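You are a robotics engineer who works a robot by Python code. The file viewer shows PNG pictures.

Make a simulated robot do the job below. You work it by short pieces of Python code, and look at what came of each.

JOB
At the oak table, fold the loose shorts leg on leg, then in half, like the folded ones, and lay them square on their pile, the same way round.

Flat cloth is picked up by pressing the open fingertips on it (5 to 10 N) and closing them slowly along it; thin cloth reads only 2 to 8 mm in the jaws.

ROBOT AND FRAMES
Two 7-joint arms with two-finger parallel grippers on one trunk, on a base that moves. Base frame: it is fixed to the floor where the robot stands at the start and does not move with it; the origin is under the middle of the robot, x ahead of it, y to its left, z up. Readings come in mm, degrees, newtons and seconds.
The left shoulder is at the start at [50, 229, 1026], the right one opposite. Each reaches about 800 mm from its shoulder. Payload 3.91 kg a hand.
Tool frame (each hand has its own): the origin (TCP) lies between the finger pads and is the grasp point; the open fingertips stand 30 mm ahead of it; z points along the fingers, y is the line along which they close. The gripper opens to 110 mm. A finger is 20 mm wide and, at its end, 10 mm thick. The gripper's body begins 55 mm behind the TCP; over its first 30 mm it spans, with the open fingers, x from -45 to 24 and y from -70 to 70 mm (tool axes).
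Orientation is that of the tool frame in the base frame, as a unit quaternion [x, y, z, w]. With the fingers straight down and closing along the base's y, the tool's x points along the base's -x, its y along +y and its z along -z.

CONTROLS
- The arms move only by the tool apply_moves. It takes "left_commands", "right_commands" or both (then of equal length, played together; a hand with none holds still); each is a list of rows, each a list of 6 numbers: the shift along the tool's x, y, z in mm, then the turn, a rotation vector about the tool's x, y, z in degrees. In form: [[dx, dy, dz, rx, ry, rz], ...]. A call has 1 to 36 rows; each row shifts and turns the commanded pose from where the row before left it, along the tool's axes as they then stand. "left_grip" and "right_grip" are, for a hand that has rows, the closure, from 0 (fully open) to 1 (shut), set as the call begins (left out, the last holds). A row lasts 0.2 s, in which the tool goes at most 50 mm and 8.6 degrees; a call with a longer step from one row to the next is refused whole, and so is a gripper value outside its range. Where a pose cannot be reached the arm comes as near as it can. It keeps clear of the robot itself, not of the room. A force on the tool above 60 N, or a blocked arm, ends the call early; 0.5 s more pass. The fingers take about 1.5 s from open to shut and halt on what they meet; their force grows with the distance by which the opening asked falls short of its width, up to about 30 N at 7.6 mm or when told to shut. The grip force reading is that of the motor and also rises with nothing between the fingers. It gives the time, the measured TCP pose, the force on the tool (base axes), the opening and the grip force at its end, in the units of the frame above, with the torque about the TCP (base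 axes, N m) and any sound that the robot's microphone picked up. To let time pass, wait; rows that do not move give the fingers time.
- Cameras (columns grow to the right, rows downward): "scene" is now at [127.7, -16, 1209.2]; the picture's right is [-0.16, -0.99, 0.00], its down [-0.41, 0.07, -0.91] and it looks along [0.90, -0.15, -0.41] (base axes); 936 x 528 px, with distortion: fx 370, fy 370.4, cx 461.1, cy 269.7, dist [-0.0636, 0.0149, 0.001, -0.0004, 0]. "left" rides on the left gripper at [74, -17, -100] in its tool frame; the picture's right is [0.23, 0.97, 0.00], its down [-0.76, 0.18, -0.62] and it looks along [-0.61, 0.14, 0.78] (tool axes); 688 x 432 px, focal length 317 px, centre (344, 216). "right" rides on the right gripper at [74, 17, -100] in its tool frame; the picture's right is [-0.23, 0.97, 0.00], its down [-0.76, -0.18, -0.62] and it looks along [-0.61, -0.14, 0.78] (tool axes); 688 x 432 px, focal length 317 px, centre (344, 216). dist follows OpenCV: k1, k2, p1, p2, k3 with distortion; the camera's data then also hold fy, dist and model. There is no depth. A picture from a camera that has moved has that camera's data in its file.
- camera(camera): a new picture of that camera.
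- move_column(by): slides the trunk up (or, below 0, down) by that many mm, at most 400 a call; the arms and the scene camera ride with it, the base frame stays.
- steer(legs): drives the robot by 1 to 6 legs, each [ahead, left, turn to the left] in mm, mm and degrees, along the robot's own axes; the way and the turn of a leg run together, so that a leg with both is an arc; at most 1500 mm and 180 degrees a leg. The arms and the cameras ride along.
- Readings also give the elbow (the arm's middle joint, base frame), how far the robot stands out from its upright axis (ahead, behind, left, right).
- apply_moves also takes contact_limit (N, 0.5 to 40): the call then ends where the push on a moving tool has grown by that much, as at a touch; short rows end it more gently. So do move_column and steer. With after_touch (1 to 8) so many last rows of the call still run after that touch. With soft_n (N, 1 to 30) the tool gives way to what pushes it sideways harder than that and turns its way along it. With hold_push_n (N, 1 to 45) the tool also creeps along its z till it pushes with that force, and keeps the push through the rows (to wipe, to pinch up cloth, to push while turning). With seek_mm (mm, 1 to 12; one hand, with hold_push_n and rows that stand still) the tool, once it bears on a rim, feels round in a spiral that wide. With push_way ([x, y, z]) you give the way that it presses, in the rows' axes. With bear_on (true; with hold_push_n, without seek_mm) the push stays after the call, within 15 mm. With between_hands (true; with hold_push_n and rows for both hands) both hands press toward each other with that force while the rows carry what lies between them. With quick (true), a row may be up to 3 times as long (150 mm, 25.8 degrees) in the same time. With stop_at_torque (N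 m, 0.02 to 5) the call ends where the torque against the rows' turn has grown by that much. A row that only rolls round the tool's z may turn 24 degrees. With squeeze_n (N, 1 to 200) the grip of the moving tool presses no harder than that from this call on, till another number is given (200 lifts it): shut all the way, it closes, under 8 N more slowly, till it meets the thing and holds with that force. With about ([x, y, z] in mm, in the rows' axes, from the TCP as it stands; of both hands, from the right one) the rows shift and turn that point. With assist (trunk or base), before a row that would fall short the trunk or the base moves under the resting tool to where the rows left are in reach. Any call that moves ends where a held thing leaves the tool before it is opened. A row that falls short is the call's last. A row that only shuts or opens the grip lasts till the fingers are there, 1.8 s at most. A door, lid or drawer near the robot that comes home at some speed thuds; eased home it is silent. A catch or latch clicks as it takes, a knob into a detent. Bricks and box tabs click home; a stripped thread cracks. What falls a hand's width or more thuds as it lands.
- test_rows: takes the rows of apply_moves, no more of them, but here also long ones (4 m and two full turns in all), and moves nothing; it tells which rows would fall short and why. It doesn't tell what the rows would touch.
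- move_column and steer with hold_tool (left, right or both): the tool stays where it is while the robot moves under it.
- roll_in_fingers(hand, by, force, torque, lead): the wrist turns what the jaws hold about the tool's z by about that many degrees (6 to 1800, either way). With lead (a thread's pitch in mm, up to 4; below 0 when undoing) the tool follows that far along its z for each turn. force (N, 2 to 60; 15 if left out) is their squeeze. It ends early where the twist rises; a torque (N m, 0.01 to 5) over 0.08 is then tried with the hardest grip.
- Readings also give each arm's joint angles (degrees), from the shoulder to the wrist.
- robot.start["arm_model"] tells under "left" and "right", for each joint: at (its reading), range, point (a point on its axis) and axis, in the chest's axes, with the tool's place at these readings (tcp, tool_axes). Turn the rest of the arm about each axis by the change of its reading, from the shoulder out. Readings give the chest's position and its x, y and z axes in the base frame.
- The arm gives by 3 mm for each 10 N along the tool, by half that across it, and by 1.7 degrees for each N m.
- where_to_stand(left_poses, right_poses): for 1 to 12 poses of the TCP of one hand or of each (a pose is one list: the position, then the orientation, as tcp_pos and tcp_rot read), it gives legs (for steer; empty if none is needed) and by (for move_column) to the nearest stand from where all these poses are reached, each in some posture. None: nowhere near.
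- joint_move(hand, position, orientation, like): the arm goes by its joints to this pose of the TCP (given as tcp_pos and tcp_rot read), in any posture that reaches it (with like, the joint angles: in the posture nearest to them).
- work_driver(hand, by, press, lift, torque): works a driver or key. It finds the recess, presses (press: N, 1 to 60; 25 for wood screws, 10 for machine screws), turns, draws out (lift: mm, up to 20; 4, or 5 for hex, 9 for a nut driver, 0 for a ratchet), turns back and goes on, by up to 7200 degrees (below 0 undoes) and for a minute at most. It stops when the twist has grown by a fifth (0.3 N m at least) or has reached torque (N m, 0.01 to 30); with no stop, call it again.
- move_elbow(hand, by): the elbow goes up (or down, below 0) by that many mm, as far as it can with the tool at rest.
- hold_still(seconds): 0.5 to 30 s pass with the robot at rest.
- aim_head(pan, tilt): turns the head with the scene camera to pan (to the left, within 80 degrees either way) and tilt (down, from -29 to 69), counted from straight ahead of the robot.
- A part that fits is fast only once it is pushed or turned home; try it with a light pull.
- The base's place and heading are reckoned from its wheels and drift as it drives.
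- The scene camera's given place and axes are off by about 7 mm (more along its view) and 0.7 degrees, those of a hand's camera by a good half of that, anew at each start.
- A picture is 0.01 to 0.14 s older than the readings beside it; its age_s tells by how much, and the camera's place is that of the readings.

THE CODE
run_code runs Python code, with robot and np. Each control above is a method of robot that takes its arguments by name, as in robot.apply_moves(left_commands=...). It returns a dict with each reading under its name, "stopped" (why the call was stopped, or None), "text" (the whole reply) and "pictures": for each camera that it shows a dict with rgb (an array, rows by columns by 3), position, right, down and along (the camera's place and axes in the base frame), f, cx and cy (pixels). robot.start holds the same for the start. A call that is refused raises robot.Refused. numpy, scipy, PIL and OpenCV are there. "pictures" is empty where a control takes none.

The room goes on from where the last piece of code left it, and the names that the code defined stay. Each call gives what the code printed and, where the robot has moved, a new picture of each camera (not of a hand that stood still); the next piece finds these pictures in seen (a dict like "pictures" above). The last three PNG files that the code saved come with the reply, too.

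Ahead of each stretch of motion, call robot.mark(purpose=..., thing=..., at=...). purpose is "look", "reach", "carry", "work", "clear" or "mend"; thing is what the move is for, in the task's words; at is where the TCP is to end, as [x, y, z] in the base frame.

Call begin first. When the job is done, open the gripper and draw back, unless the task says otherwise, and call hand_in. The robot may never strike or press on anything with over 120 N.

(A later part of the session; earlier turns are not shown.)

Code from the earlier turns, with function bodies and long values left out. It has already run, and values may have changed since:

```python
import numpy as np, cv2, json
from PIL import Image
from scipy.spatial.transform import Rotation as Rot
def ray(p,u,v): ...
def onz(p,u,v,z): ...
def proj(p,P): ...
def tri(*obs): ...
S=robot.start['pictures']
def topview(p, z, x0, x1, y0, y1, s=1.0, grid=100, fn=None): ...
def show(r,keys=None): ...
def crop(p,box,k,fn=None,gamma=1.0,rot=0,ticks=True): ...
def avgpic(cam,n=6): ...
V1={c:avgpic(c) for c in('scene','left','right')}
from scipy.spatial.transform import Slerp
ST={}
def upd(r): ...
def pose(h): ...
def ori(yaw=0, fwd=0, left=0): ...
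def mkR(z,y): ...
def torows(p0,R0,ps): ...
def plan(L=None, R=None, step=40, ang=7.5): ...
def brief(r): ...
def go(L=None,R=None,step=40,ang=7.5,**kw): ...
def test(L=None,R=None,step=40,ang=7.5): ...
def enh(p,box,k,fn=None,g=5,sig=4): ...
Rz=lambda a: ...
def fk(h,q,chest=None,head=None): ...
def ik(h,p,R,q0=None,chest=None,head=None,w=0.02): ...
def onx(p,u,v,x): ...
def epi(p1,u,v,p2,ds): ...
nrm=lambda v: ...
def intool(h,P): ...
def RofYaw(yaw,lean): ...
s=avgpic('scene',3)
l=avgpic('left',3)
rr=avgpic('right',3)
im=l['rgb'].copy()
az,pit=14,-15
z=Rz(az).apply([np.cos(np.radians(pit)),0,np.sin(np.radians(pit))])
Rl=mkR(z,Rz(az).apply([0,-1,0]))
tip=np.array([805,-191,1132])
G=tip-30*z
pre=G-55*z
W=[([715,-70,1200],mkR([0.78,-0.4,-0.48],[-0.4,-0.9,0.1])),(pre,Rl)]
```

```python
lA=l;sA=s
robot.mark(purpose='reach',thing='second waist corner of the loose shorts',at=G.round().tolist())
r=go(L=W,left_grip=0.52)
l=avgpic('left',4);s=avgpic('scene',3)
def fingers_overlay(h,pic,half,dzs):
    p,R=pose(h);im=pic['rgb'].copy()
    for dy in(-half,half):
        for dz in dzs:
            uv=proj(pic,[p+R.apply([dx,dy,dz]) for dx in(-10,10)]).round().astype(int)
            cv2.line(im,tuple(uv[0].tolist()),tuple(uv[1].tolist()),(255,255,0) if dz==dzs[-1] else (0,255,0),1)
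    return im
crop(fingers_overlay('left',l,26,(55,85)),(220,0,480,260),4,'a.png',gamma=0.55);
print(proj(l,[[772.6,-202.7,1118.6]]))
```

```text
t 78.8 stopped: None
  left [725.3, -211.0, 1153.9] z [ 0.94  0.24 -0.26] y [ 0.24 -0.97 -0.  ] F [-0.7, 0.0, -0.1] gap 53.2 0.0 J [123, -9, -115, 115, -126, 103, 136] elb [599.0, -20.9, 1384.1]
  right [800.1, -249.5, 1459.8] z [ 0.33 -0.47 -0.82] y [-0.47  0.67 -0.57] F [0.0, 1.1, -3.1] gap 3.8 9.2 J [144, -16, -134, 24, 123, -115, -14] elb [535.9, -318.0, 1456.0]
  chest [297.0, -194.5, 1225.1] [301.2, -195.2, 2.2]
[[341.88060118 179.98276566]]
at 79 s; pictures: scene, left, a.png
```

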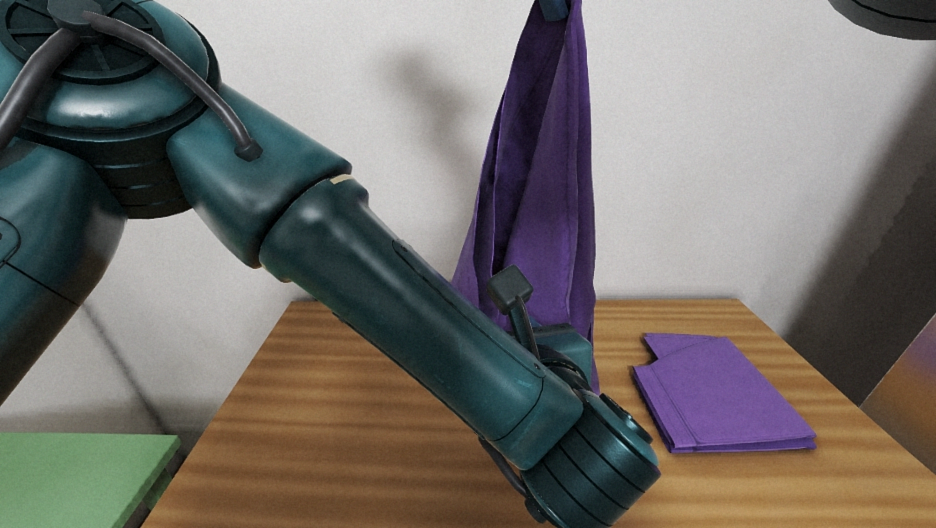

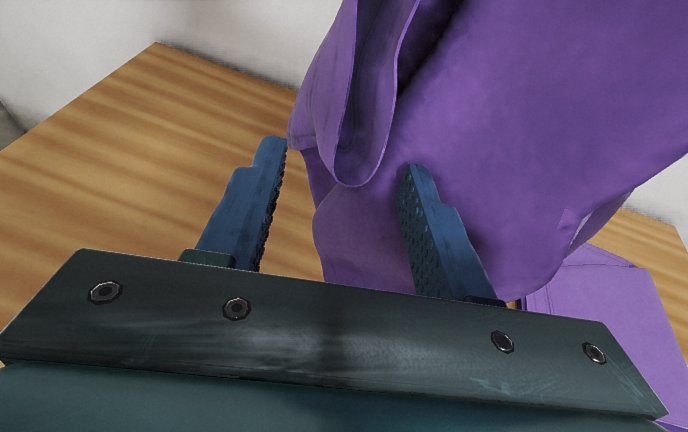

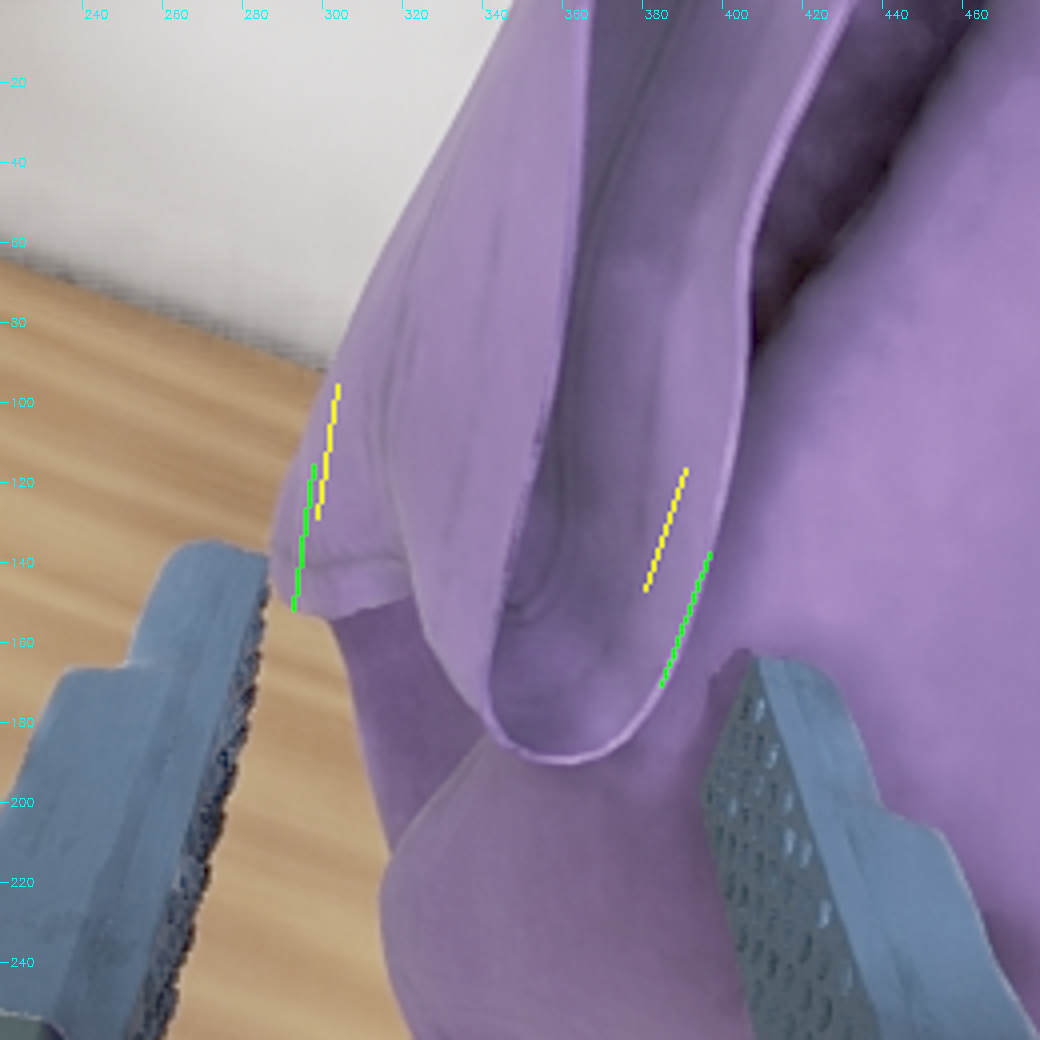

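```python
l=avgpic('left',4);rr=avgpic('right',4)
for nm,o in{'corner':((l,360,190),(lA,448,142)),'corner s':((l,360,190),(sA,485,326)),'kinkR':((l,409,52),(sA,488.5,274)),'kinkR r':((l,409,52),(rr,591,13)),'band end':((l,321,146),(lA,438,119))}.items():
    P_,e=tri(*o);print(nm,P_,e,intool('left',P_))
crop(l,(280,60,560,320),4,'a.png',gamma=0.7);
crop(rr,(460,0,688,160),5,'b.png',gamma=0.55);
```

```text
corner [ 772.2 -212.9 1112. ] [3.9, 3.9] [-28.8  13.4  54.3]
corner s [ 764.5 -209.3 1126.4] [5.6, 5.6] [-16.6   8.   44.2]
kinkR [ 766.6 -209.  1198.1] [4.0, 4.0] [53.2  7.9 27.8]
kinkR r [ 767.6 -209.9 1199.4] [2.8, 2.8] [54.7  9.1 28.1]
band end [ 801.  -182.1 1113. ] [1.4, 1.4] [-18.8  -9.5  88.3]
at 81 s; pictures: a.png, b.png
```

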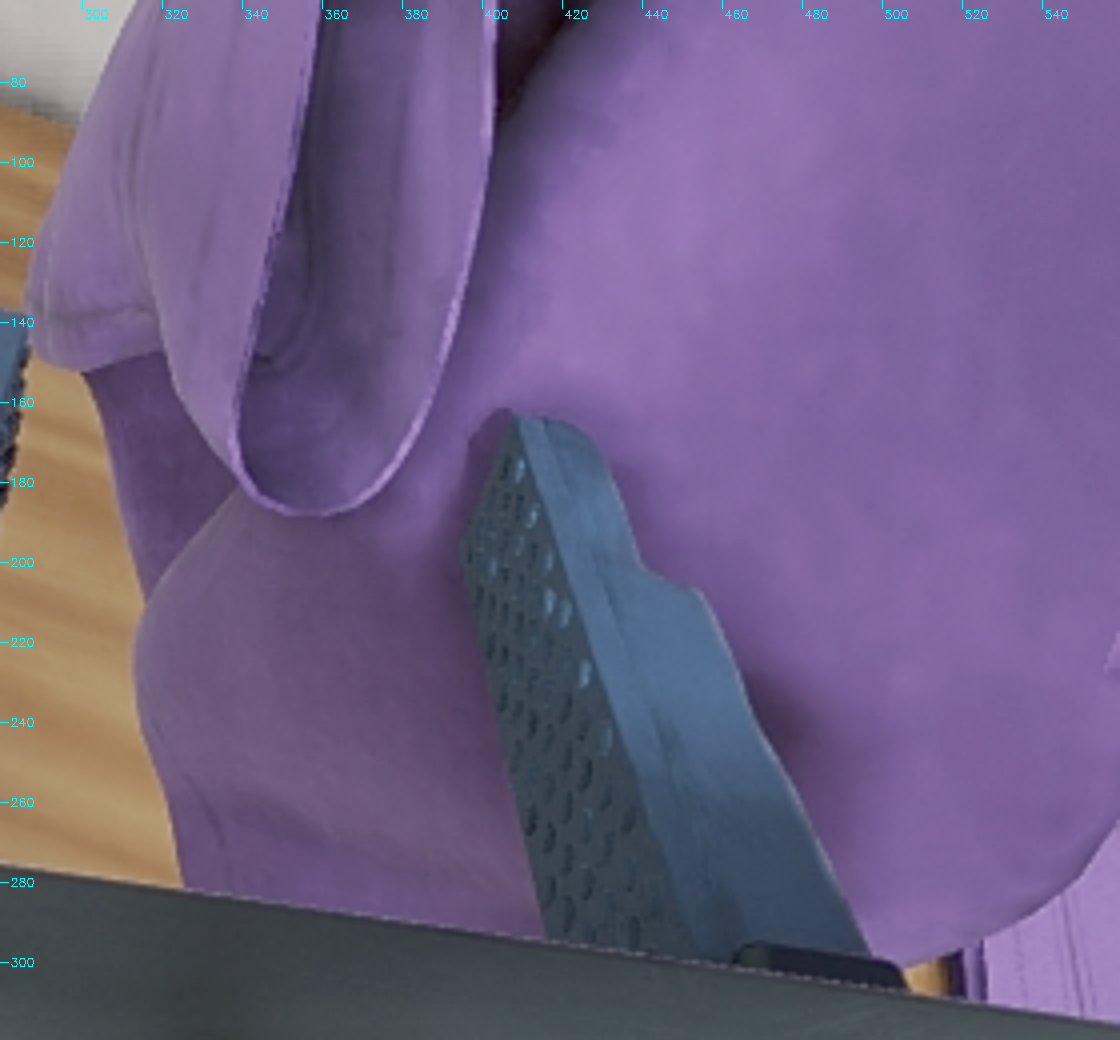

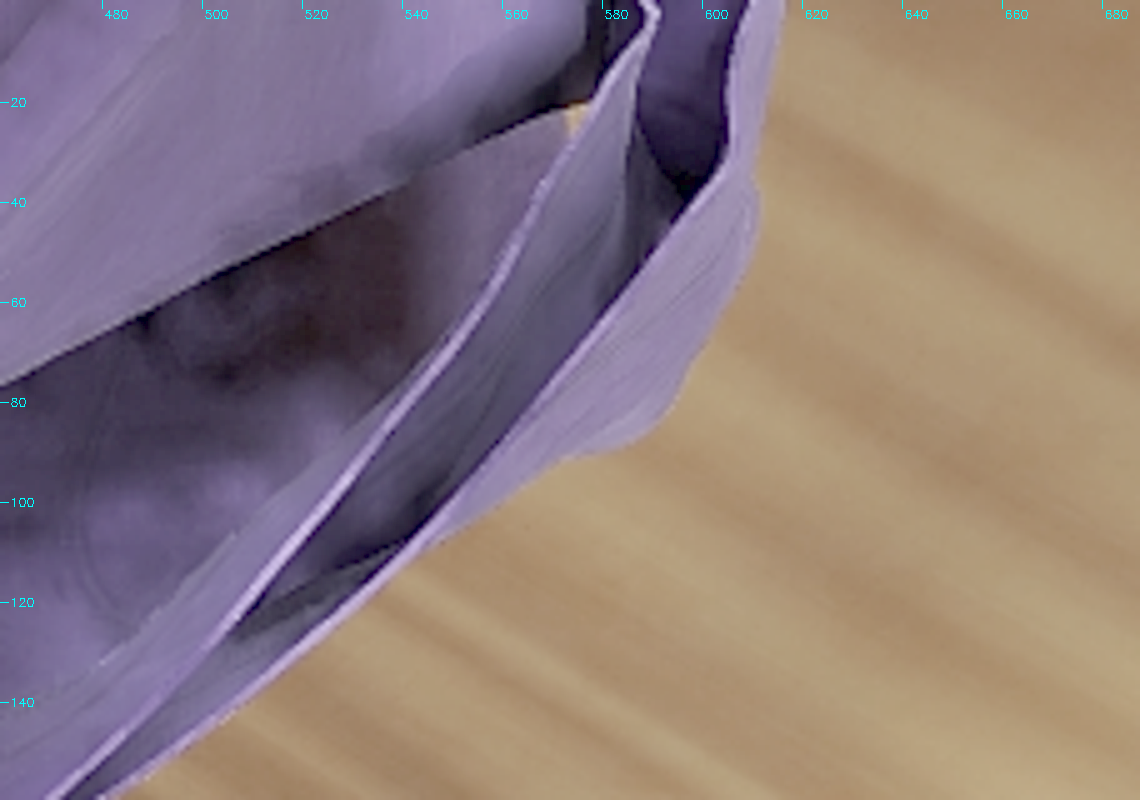

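```python
p,R=pose('left')
r=go(L=[(p+R.apply([-2,2,26]),R),(p+R.apply([-3,-16,54]),R)],step=13)
l=avgpic('left',3)
crop(l,(220,20,520,300),4,'a.png',gamma=0.6);
```

```text
t 82.2 stopped: None
  left [772.1, -182.9, 1136.4] z [ 0.94  0.23 -0.26] y [ 0.24 -0.97 -0.  ] F [-0.6, -0.1, -0.6] gap 53.2 0.0 J [121, -4, -122, 113, -132, 96, 134] elb [608.9, 7.1, 1374.0]
  right [800.3, -249.4, 1459.8] z [ 0.33 -0.47 -0.82] y [-0.47  0.67 -0.57] F [-0.1, 0.5, -3.1] gap 3.8 9.1 J [144, -15, -134, 24, 123, -115, -14] elb [535.9, -318.0, 1456.0]
  chest [297.2, -194.4, 1225.0] [301.2, -195.2, 2.2]
at 82 s; pictures: scene, left, a.png
```

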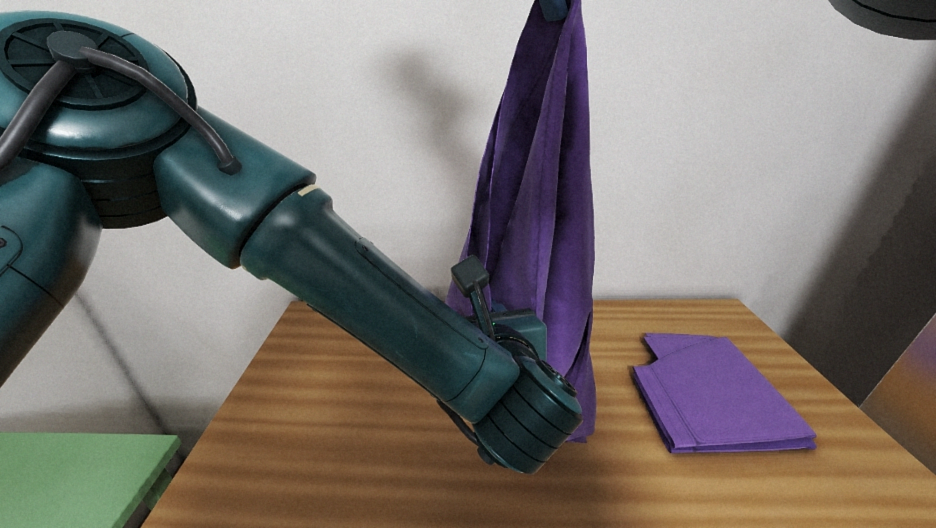

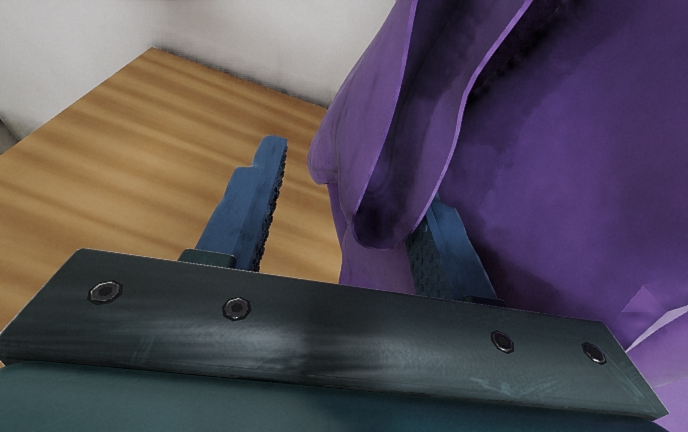

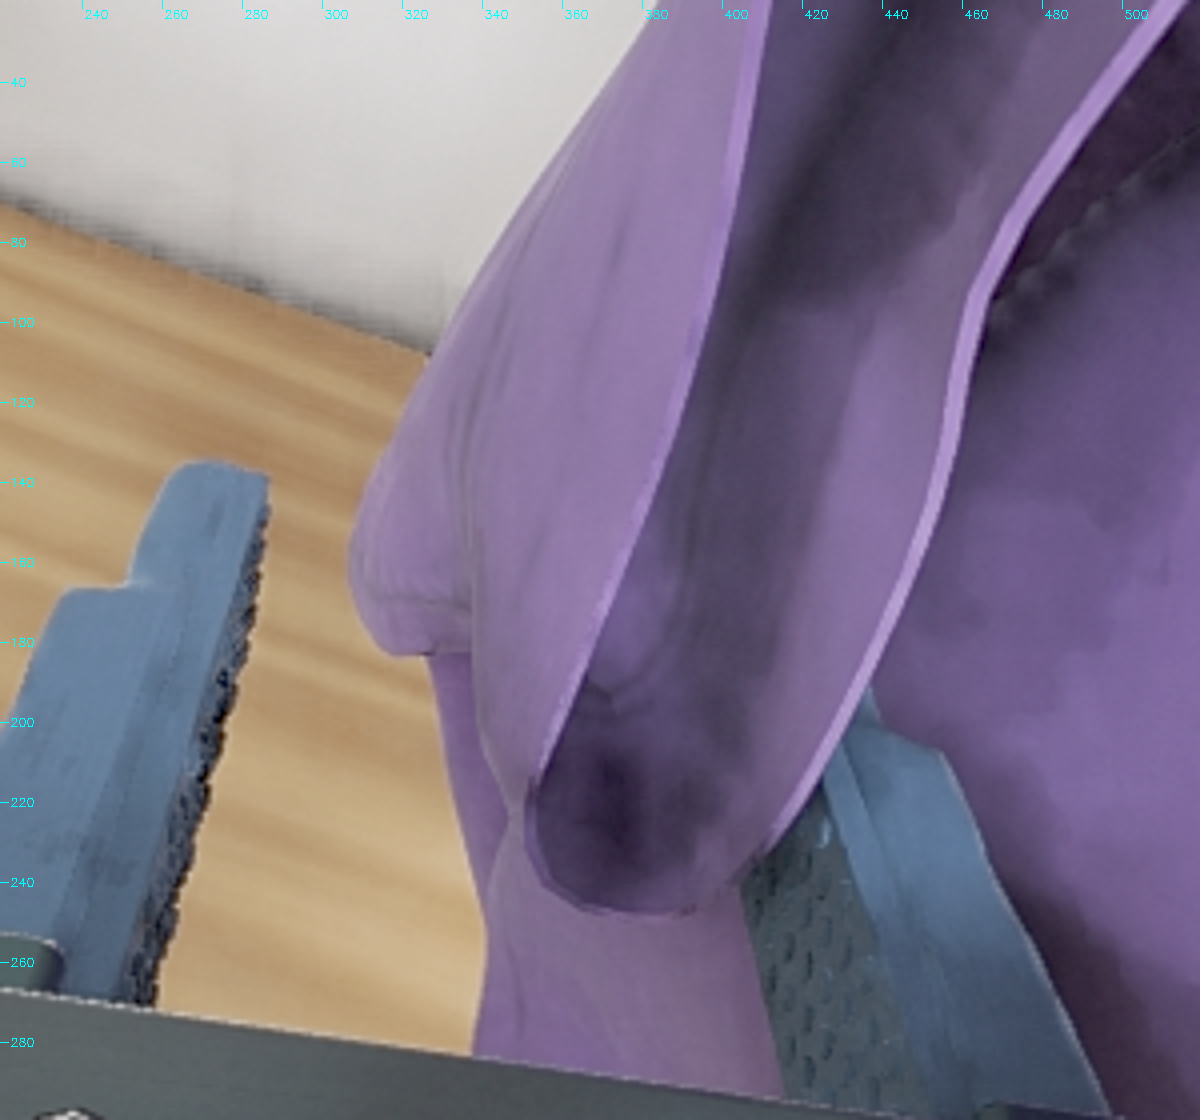

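```python
r=upd(robot.apply_moves(left_commands=[[-2,-1,8,0,0,0],[0]*6,[0]*6,[0]*6,[0]*6,[0]*6],left_grip=1.0));brief(r)
```

```text
t 86.2 stopped: None
  left [779.2, -180.6, 1132.8] z [ 0.94  0.23 -0.26] y [ 0.24 -0.97 -0.  ] F [-0.7, -0.2, -0.1] gap 3.1 30.2 J [120, -4, -122, 112, -134, 95, 134] elb [611.0, 8.8, 1371.0]
  right [800.2, -249.5, 1459.8] z [ 0.33 -0.47 -0.82] y [-0.47  0.67 -0.57] F [0.1, 0.5, -3.0] gap 3.8 9.3 J [144, -16, -134, 24, 123, -115, -14] elb [535.9, -318.0, 1456.0]
  chest [297.1, -194.5, 1225.0] [301.2, -195.2, 2.2]
at 86 s; pictures: scene, left
```

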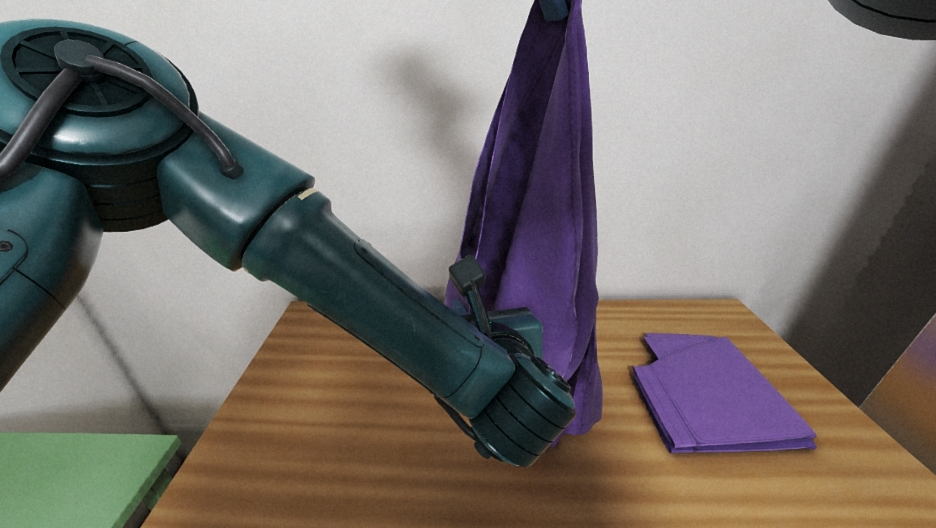

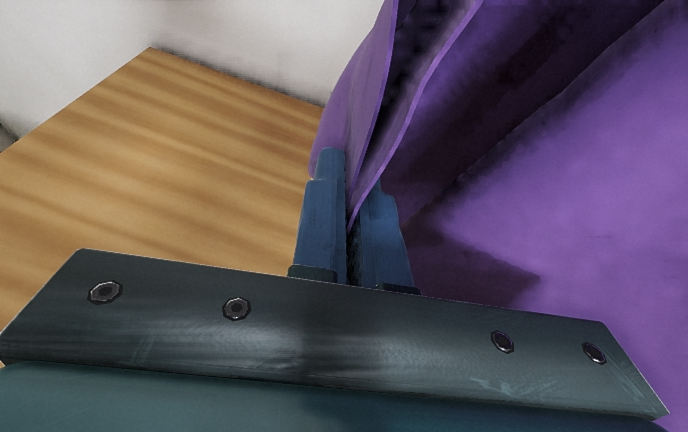

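```python
def holdR(lean,head=2.2,dl=0,dr=35):
    Ld=np.array([np.sin(np.radians(lean)),0,-np.cos(np.radians(lean))]);yt=np.array([-np.cos(np.radians(lean)),0,-np.sin(np.radians(lean))])
    Y=np.array([0,1.,0])
    RL=mkR(np.cos(np.radians(dl))*Ld-np.sin(np.radians(dl))*Y,yt);RR=mkR(np.cos(np.radians(dr))*Ld+np.sin(np.radians(dr))*Y,yt)
    return Rz(head)*RL,Rz(head)*RR
RL,RR=holdR(45)
pl,Rl=pose('left');pr,Rr=pose('right')
sl=lambda a,b,t:Slerp([0,1],Rot.concatenate([a,b]))(t)
Wl=[([800,-70,1215],sl(Rl,RL,0.45)),([850,15,1380],RL)]
Wr=[([820,-285,1430],sl(Rr,RR,0.45)),([862,-310,1380],RR)]
for a,b in zip(Wl,Wr):print(np.linalg.norm(np.array(a[0])-b[0]))
test(L=Wl,R=Wr)
for h,W in(('left',Wl),('right',Wr)):
  q=None
  for p,R in W:
    q,e1_,e2_=ik(h,np.array(p),R,q);print(h,q,e1_,e2_,fk(h,q)[2][3].round(),fk(h,q)[2][5].round())
```

```text
304.71297970385183
325.22146300636433
every row is in reach
left [ 145.   23. -134.  124. -128.   58.   78.] 0.0 0.0 [ 512.  151. 1455.] [ 631.  -76. 1298.]
left [ 141.   35. -111.   85.  -83.   73.  -42.] 0.0 0.0 [ 504.  205. 1426.] [ 718.   12. 1512.]
right [ 154.   17. -121.   74.  118.  -78.  -18.] 0.0 0.0 [ 500. -490. 1491.] [ 697. -280. 1579.]
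right [ 134.   42. -106.   84.  124.  -53.  -63.] 0.0 0.0 [ 542. -608. 1390.] [ 756. -422. 1490.]
at 90 s; pictures: scene
```

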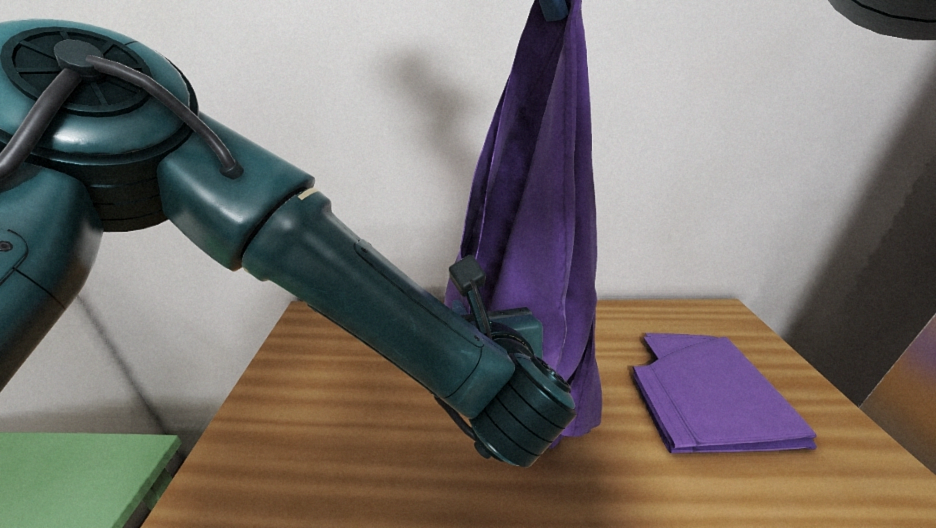

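```python
robot.mark(purpose='work',thing='loose shorts',at=[850,15,1380])
r=go(L=Wl,R=Wr,step=30,ang=6)
r=upd(robot.hold_still(seconds=1.0));brief(r)
s=avgpic('scene',4)
a=crop(s,(230,20,700,480),2,gamma=0.6);b=enh(s,(230,20,700,480),2,g=5,sig=3)
Image.fromarray(np.hstack([a,b])).save('a.png')
```

```text
t 94.3 stopped: None
  left [848.3, 15.1, 1380.1] z [ 0.71  0.03 -0.71] y [-0.71 -0.03 -0.71] F [-0.6, 0.2, -1.7] gap 3.1 30.0 J [146, 33, -119, 86, -78, 69, -42] elb [487.9, 195.8, 1445.1]
  right [861.2, -310.3, 1379.9] z [ 0.55  0.6  -0.58] y [-0.71 -0.03 -0.71] F [-0.1, 0.4, -1.8] gap 3.8 9.1 J [130, 43, -100, 84, 119, -56, -62] elb [548.9, -611.0, 1378.0]
  chest [297.0, -194.6, 1225.2] [301.2, -195.2, 2.2]
t 95.3 stopped: None
  left [848.4, 15.2, 1379.5] z [ 0.71  0.03 -0.71] y [-0.7  -0.03 -0.71] F [-0.5, 0.2, -1.7] gap 3.1 29.9 J [146, 33, -119, 86, -78, 69, -42] elb [488.0, 197.1, 1444.9]
  right [861.3, -310.1, 1380.2] z [ 0.56  0.6  -0.58] y [-0.71 -0.03 -0.71] F [0.1, 0.5, -1.6] gap 3.8 9.7 J [131, 43, -101, 84, 119, -56, -61] elb [548.8, -610.9, 1379.1]
  chest [297.2, -194.5, 1225.1] [301.2, -195.2, 2.2]
at 95 s; pictures: scene, right, left, a.png
```

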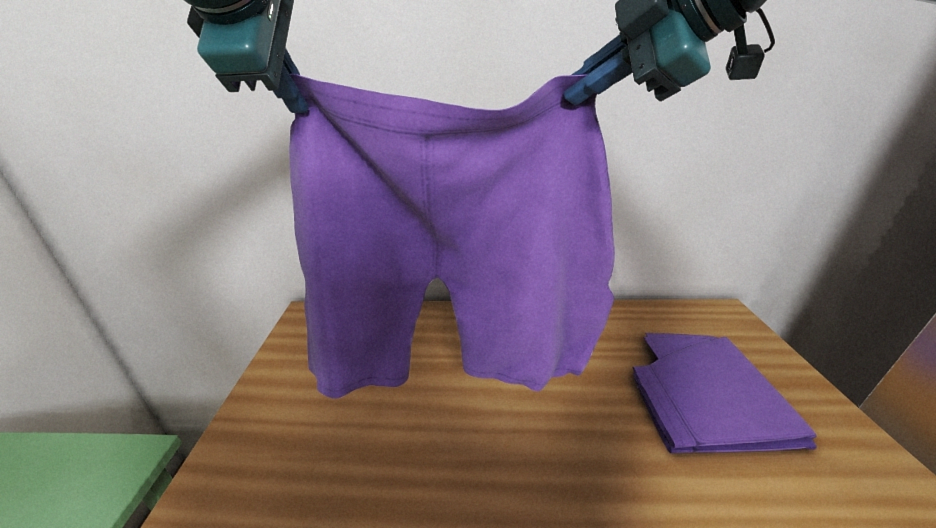

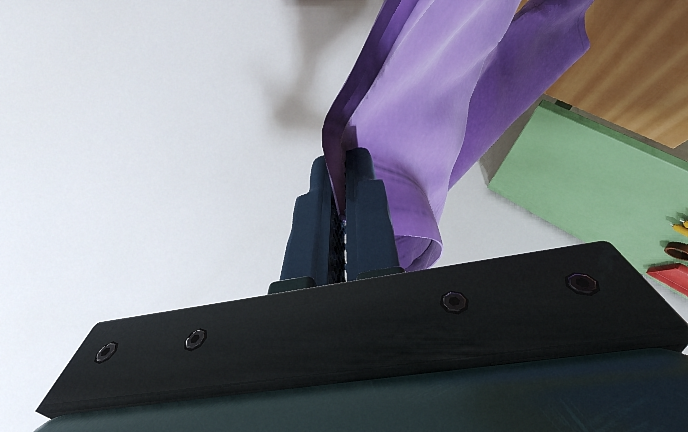

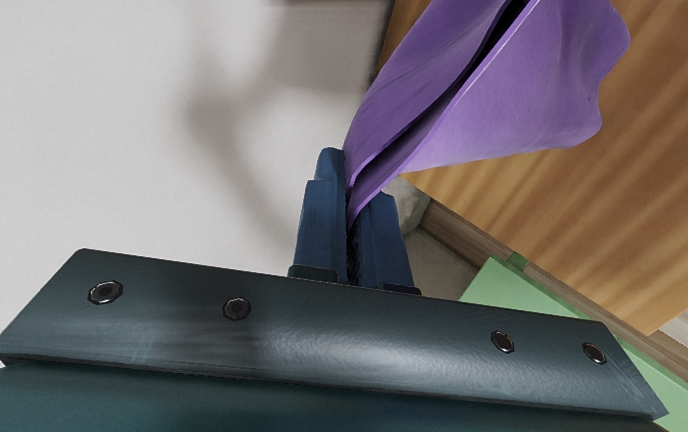

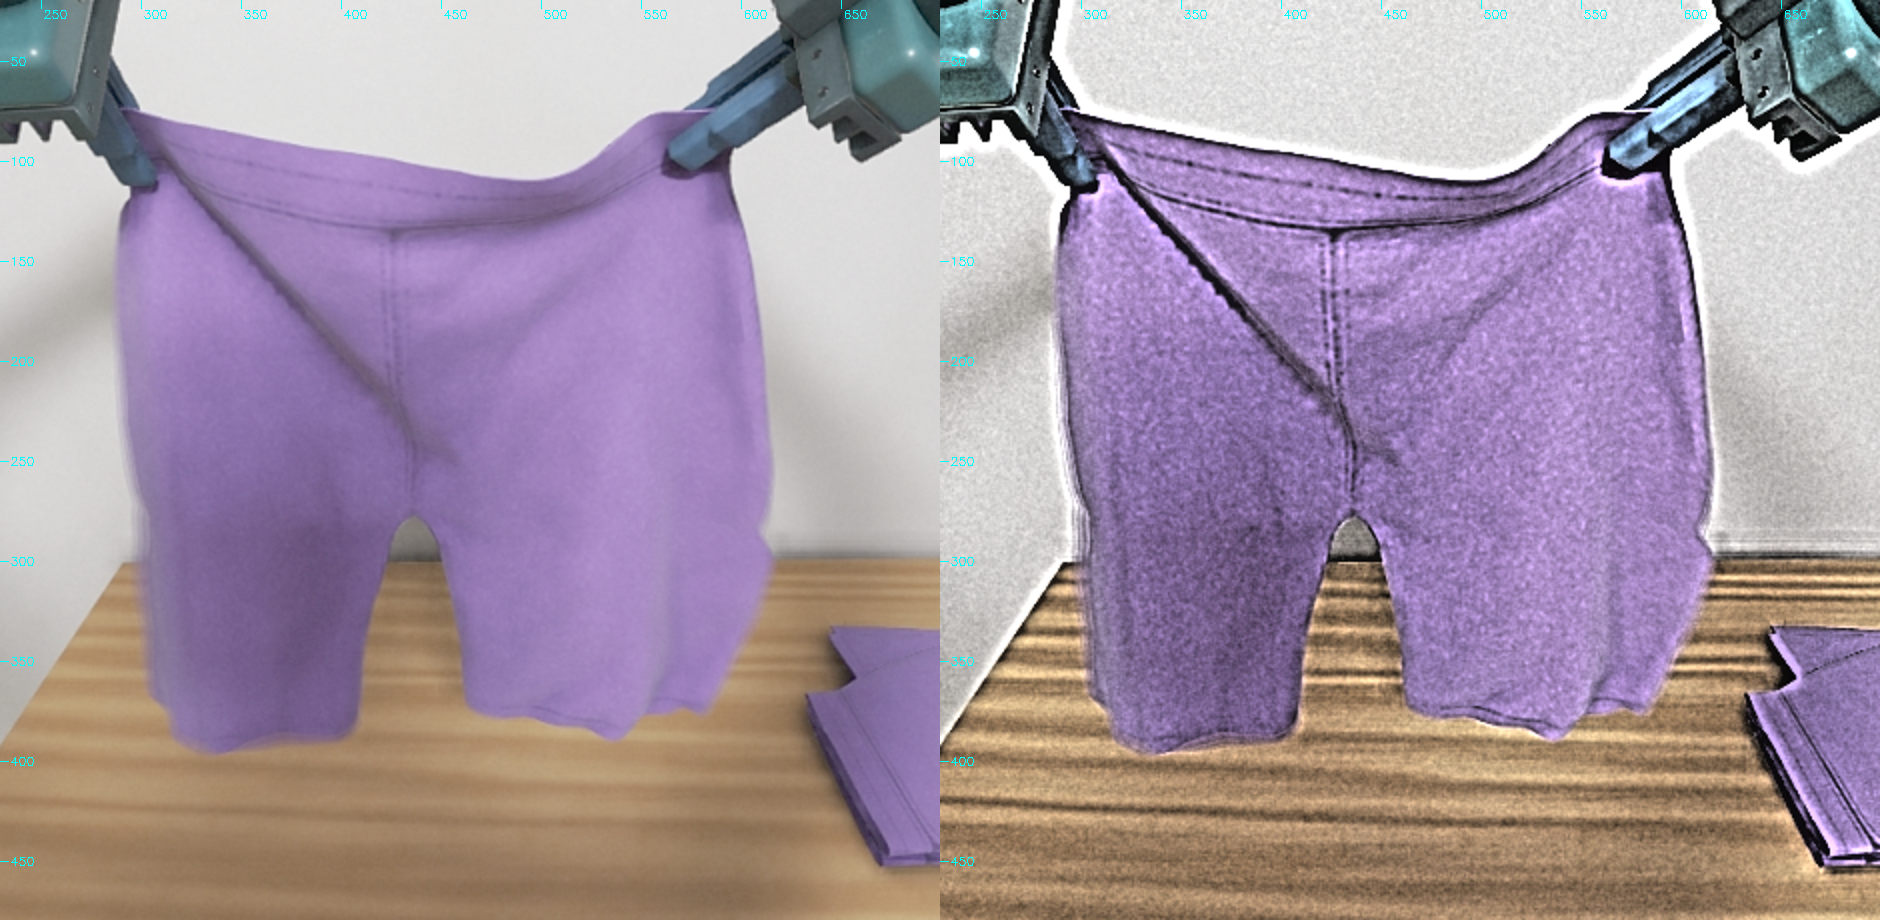

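```python
for x in(850,870,890): print(x,[onx(s,u,v,x).round() for u,v in[(430,98),(436,278),(405,388),(466,376),(585,375),(305,368)]])
# table corners from the current head picture
for z in(800,805,810): print(z,[onz(s,u,v,z).round() for u,v in[(291,301),(737,299),(143,526)]])
# fridge: floor edge from the start picture
print('fridge foot',[onz(S['scene'],u,v,0).round() for u,v in[(690,445),(730,500),(748,526)]])
print('fridge right cam',[onz(S['right'],u,v,0).round() for u,v in[(90,45),(150,120),(0,72)]])
print('green',[onz(S['scene'],u,v,z).round() for z in (740,780,820) for u,v in[(228,327),(95,526)]])
print(tri((S['scene'],228,327),(V1['scene'],120,326)))
```

```text
850 [array([ 850., -139., 1363.]), array([ 850., -138., 1139.]), array([850., -79., 925.]), array([ 850., -180.,  957.]), array([ 850., -369.,  965.]), array([850.,  83., 962.])]
870 [array([ 870., -137., 1362.]), array([ 870., -136., 1127.]), array([870., -74., 902.]), array([ 870., -180.,  936.]), array([ 870., -377.,  945.]), array([870.,  96., 941.])]
890 [array([ 890., -135., 1360.]), array([ 890., -134., 1115.]), array([890., -69., 880.]), array([ 890., -179.,  915.]), array([ 890., -386.,  925.]), array([890., 109., 921.])]
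800 [array([1264.,  331.,  800.]), array([1323., -965.,  800.]), array([669., 302., 800.])]
805 [array([1257.,  326.,  805.]), array([1316., -958.,  805.]), array([667., 298., 805.])]
810 [array([1250.,  322.,  810.]), array([1308., -952.,  810.]), array([665., 294., 810.])]
fridge foot [array([  970., -1068.,     0.]), array([  742., -1046.,     0.]), array([  656., -1034.,     0.])]
fridge right cam [array([  290., -1091.,     0.]), array([  570., -1049.,     0.]), array([  290., -1465.,     0.])]
green [array([920., 407., 740.]), array([461., 393., 740.]), array([852., 371., 780.]), array([433., 358., 780.]), array([785., 335., 820.]), array([404., 323., 820.])]
(array([819.7, 352.6, 797.8]), [1.8, 1.8])
at 95 s; pictures: none, as the robot has not moved
```

```python
TH=2.4
def T(x,y,z): # table-aligned offsets about the shorts' centre line
    return np.array([600,-150,0])+Rz(TH).apply([x-600,y,0])+[0,0,z]
def pair(x,z,lean,hw=172):
    RL,RR=holdR(lean,TH);return (T(x,hw,z),RL),(T(x,-hw,z),RR)
path=[(960,1365,58),(1045,1325,68),(1020,1270,66),(900,1130,55),(760,965,45),(660,885,40),(600,858,38)]
Wl=[pair(*a)[0] for a in path];Wr=[pair(*a)[1] for a in path]
test(L=Wl,R=Wr)
for h,W in(('left',Wl),('right',Wr)):
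  q=None
  for p,R in W:
    q,e1_,e2_=ik(h,np.array(p),R,q);print(h,q,e1_,e2_,fk(h,q)[2][3].round(),fk(h,q)[2][5].round())
```

```text
left hand would fall short: row 22, 23, 24, 25 (row 22: joint 5 at its end (1 is at the shoulder); short by 32.0 mm and 1.0 degrees; another posture of the arm reaches the last pose; with assist the robot looks for a place from which the rows are in reach)
left [ 136.   29. -122.   73.  -90.   51.  -42.] 0.0 0.0 [ 535.  179. 1419.] [ 793.   32. 1466.]
left [ 124.   22. -125.   59. -101.   35.  -36.] 0.0 0.0 [ 584.  147. 1380.] [ 863.   34. 1394.]
left [ 124.   27. -127.   73. -114.   36.  -22.] 0.0 0.0 [ 575.  172. 1374.] [ 839.   30. 1344.]
left [ 122.   41. -129.  106. -132.   48.   -1.] 0.0 0.0 [ 545.  236. 1344.] [ 737.   29. 1241.]
left [ 104.   48. -134.  127. -157.   61.   18.] 0.0 0.0 [ 545.  265. 1264.] [ 620.   24. 1101.]
left [  97.   38. -146.  134. -163.   70.   36.] 5.4 4.7 [ 583.  228. 1239.] [ 541.    5. 1041.]
left [  89.   34. -146.  137. -163.   79.   41.] 10.6 8.5 [ 595.  210. 1204.] [ 498.  -10. 1024.]
right [119.  34. -98.  66. 117. -43. -79.] 0.0 0.0 [ 598. -569. 1353.] [ 841. -420. 1448.]
right [ 106.   24.  -90.   45.  121.  -36. -102.] 0.0 0.0 [ 640. -518. 1305.] [ 912. -419. 1385.]
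right [105.  32. -96.  62. 117. -28. -93.] 0.0 0.0 [ 626. -559. 1294.] [ 888. -417. 1338.]
right [ 96.  50. -99.  99.  78. -24. -51.] 0.0 0.0 [ 578. -638. 1244.] [ 783. -419. 1220.]
right [ 63.  62. -89. 120.  37. -26. -24.] 0.0 0.0 [ 512. -680. 1151.] [ 661. -430. 1076.]
right [ 39.  65. -84. 127.  11. -27. -10.] 0.0 0.0 [ 462. -690. 1111.] [ 571. -431. 1005.]
right [ 26.  67. -82. 130.  -4. -28.  -2.] 0.0 0.0 [ 430. -696. 1101.] [ 517. -436.  979.]
at 99 s; pictures: scene
```

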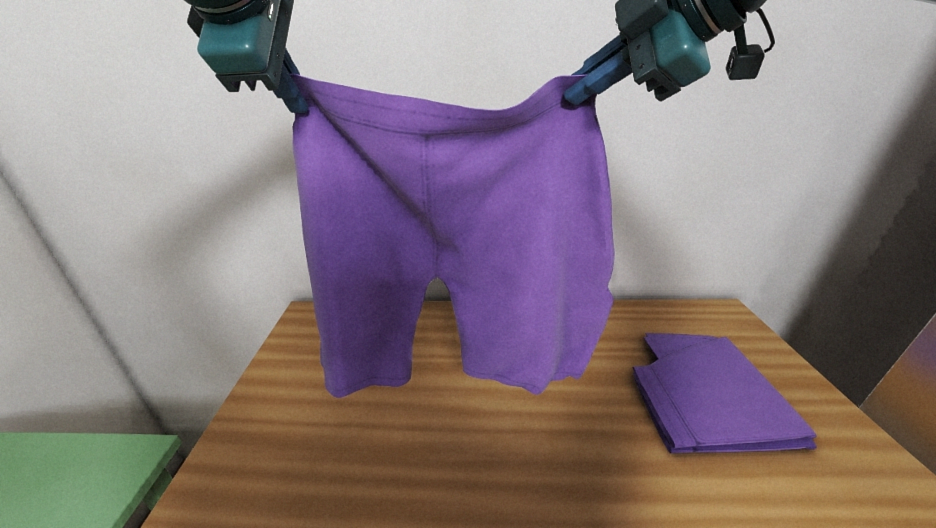

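```python
def pair(x,z,lean,dl=0,hw=172,dr=35):
    RL,RR=holdR(lean,TH,dl,dr);return (T(x,hw,z),RL),(T(x,-hw,z),RR)
path=[(960,1365,58,0),(1045,1325,68,-3),(1020,1270,64,-6),(900,1130,48,-10),(760,965,36,-14),(660,885,33,-16),(600,858,32,-17)]
Wl=[pair(*a)[0] for a in path];Wr=[pair(*a)[1] for a in path]
test(L=Wl,R=Wr)
for h,W in(('left',Wl),):
  q=None
  for p,R in W:
    q,e1_,e2_=ik(h,np.array(p),R,q);print(h,q,e1_,e2_,fk(h,q)[2][3].round(),fk(h,q)[2][5].round())
print(len(plan(Wl,Wr,35)['left_commands']))
```

```text
every row is in reach
left [ 136.   29. -122.   73.  -90.   51.  -42.] 0.0 0.0 [ 535.  179. 1419.] [ 793.   32. 1466.]
left [ 125.   21. -126.   59. -104.   38.  -33.] 0.0 0.0 [ 583.  142. 1385.] [ 861.   27. 1399.]
left [ 125.   23. -129.   70. -112.   42.  -21.] 0.0 0.0 [ 580.  152. 1382.] [ 845.   13. 1352.]
left [ 127.   30. -135.  101. -117.   54.   -4.] 0.0 0.0 [ 561.  188. 1380.] [ 754.   -7. 1255.]
left [ 113.   31. -140.  122. -132.   66.   21.] 0.0 0.0 [ 589.  195. 1317.] [ 646.  -23. 1117.]
left [  97.   27. -144.  130. -145.   79.   38.] 0.0 0.0 [ 615.  177. 1243.] [ 554.  -33. 1037.]
left [  88.   24. -146.  134. -151.   88.   46.] 0.0 0.0 [ 621.  163. 1199.] [ 497.  -38. 1012.]
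28
at 101 s; pictures: scene
```

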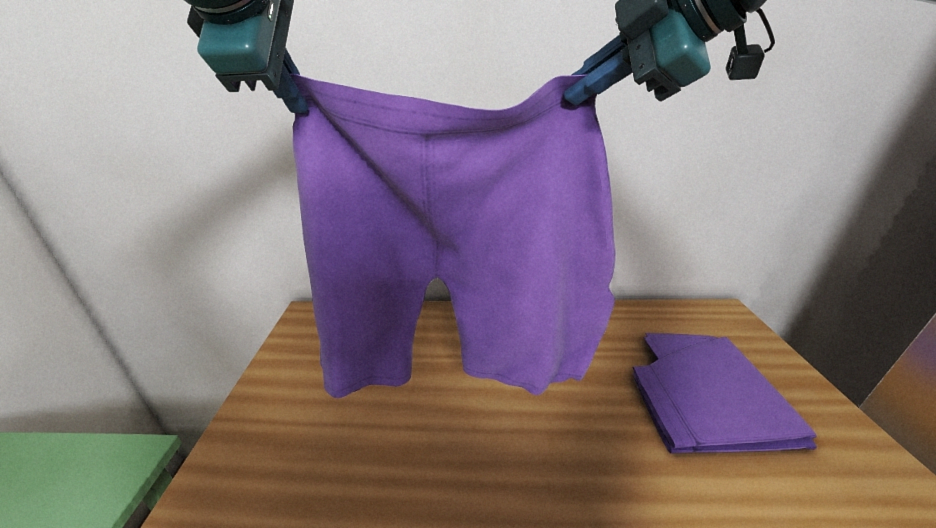

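```python
Wl=[pair(*a,hw=169)[0] for a in path];Wr=[pair(*a,hw=169)[1] for a in path]
robot.mark(purpose='work',thing='loose shorts',at=Wl[-1][0].round().tolist())
r=go(L=Wl,R=Wr,step=32)
r=upd(robot.aim_head(pan=0,tilt=48))
s=avgpic('scene',4)
topview(s,808,500,1300,-700,350,1.3,fn='a.png');
```

```text
t 107.4 stopped: None
  left [592.4, 20.6, 858.6] z [ 0.49  0.31 -0.81] y [-0.85 -0.03 -0.53] F [-0.2, -0.2, -0.6] gap 3.1 30.4 J [80, 33, -136, 134, -156, 94, 35] elb [592.1, 204.0, 1162.9]
  right [606.4, -317.8, 857.6] z [ 0.41  0.6  -0.69] y [-0.85 -0.03 -0.53] F [0.6, 0.2, -0.8] gap 3.8 8.5 J [48, 66, -104, 130, -1, -28, 7] elb [471.9, -692.1, 1125.9]
  chest [297.1, -194.5, 1225.3] [301.3, -195.2, 2.2]
at 109 s; pictures: scene, right, left, a.png
```

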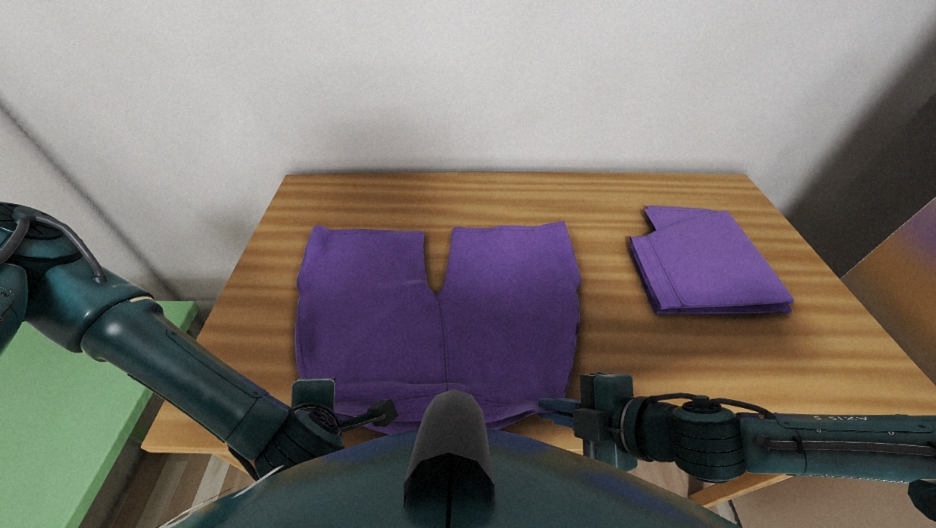

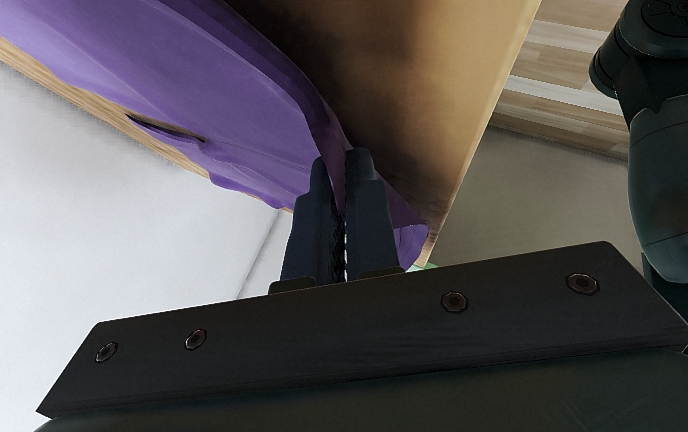

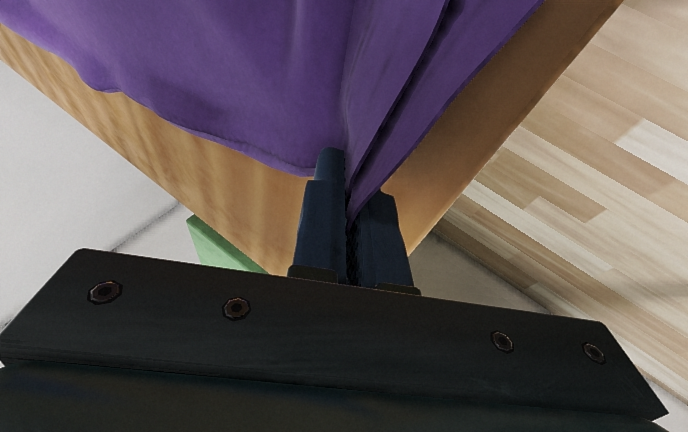

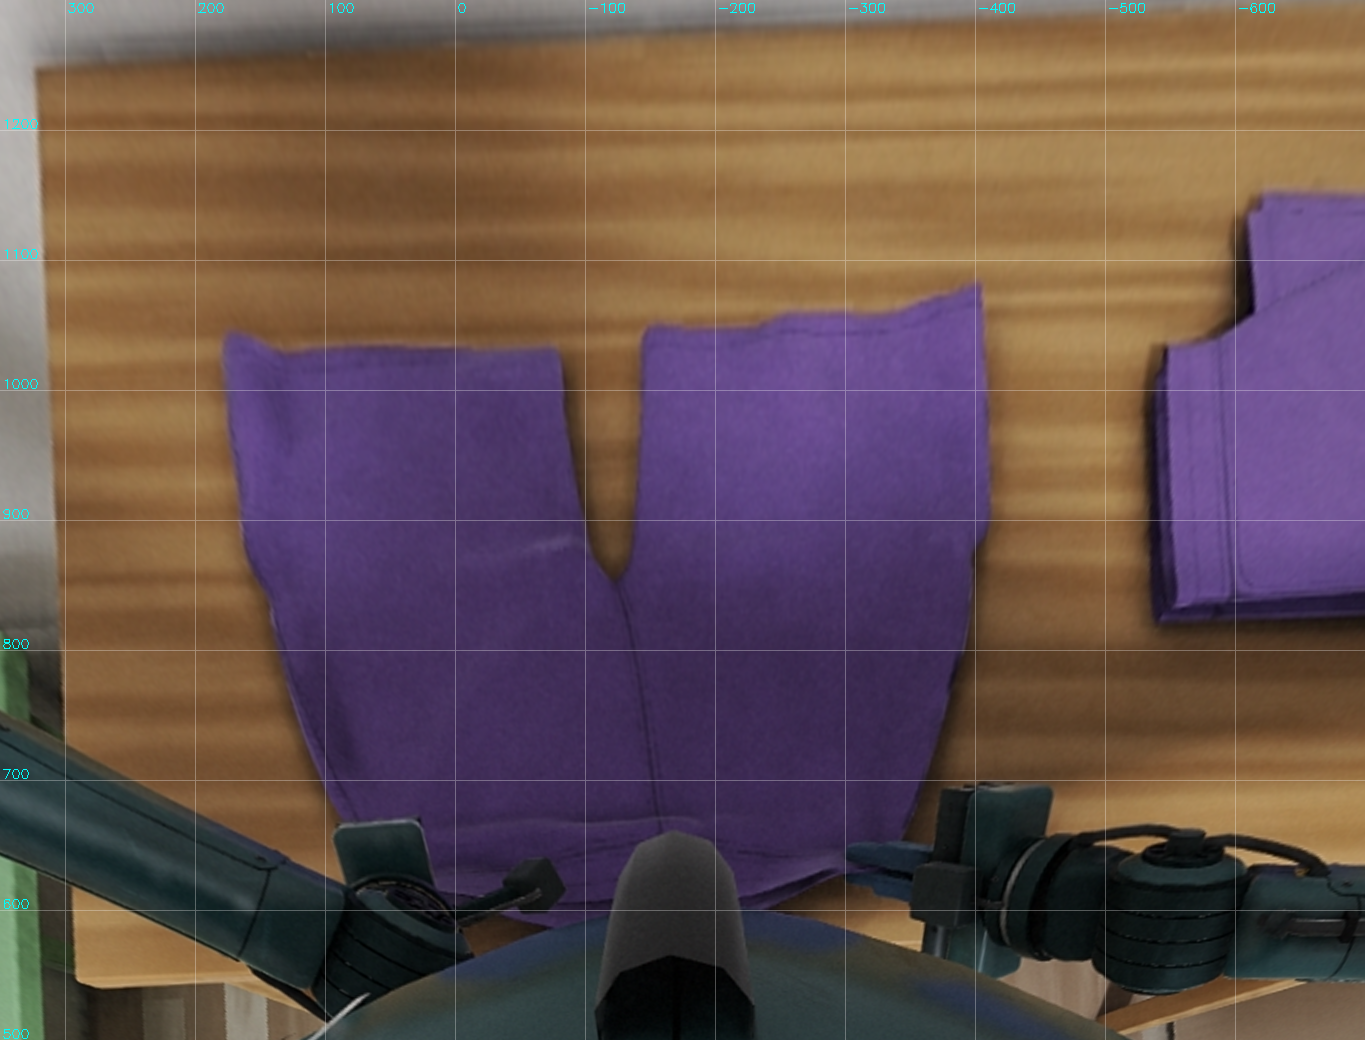

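```python
sFlat=s
pl,Rl=pose('left')
robot.mark(purpose='work',thing='loose shorts',at=[592,26,838])
r=go(L=[(pl+[0,6,-12],Rl),(pl+[0,6,-32],Rl)],step=7,contact_limit=3)
def lowest(h,gap=None):
    p,R=pose(h);g=(ST[h+'_finger_gap'] if gap is None else gap)/2
    return min((p+R.apply([dx,sy*(g+t),30]))[2] for dx in(-10,10) for sy in(-1,1) for t in(0,10))
print('lowest',lowest('left'),lowest('right'))
```

```text
t 110.5 stopped: stopped in row 5 (left hand): the force on the tool changed by as much as was asked; the commanded pose now lies on the row's line, as far along as the tool got
  left [592.2, 26.7, 835.3] z [ 0.49  0.31 -0.81] y [-0.85 -0.03 -0.53] F [-1.0, -0.2, 0.4] gap 3.1 29.9 J [77, 33, -138, 130, -159, 91, 36] elb [588.0, 204.9, 1151.0]
  right [606.5, -317.5, 857.7] z [ 0.41  0.6  -0.69] y [-0.85 -0.04 -0.53] F [0.1, 1.0, -0.9] gap 3.8 8.6 J [49, 66, -104, 130, 0, -28, 7] elb [471.6, -691.9, 1125.8]
  chest [296.8, -194.6, 1225.2] [301.2, -195.2, 2.2]
lowest 802.359233568876 825.7509750423562
at 110 s; pictures: scene, left
```

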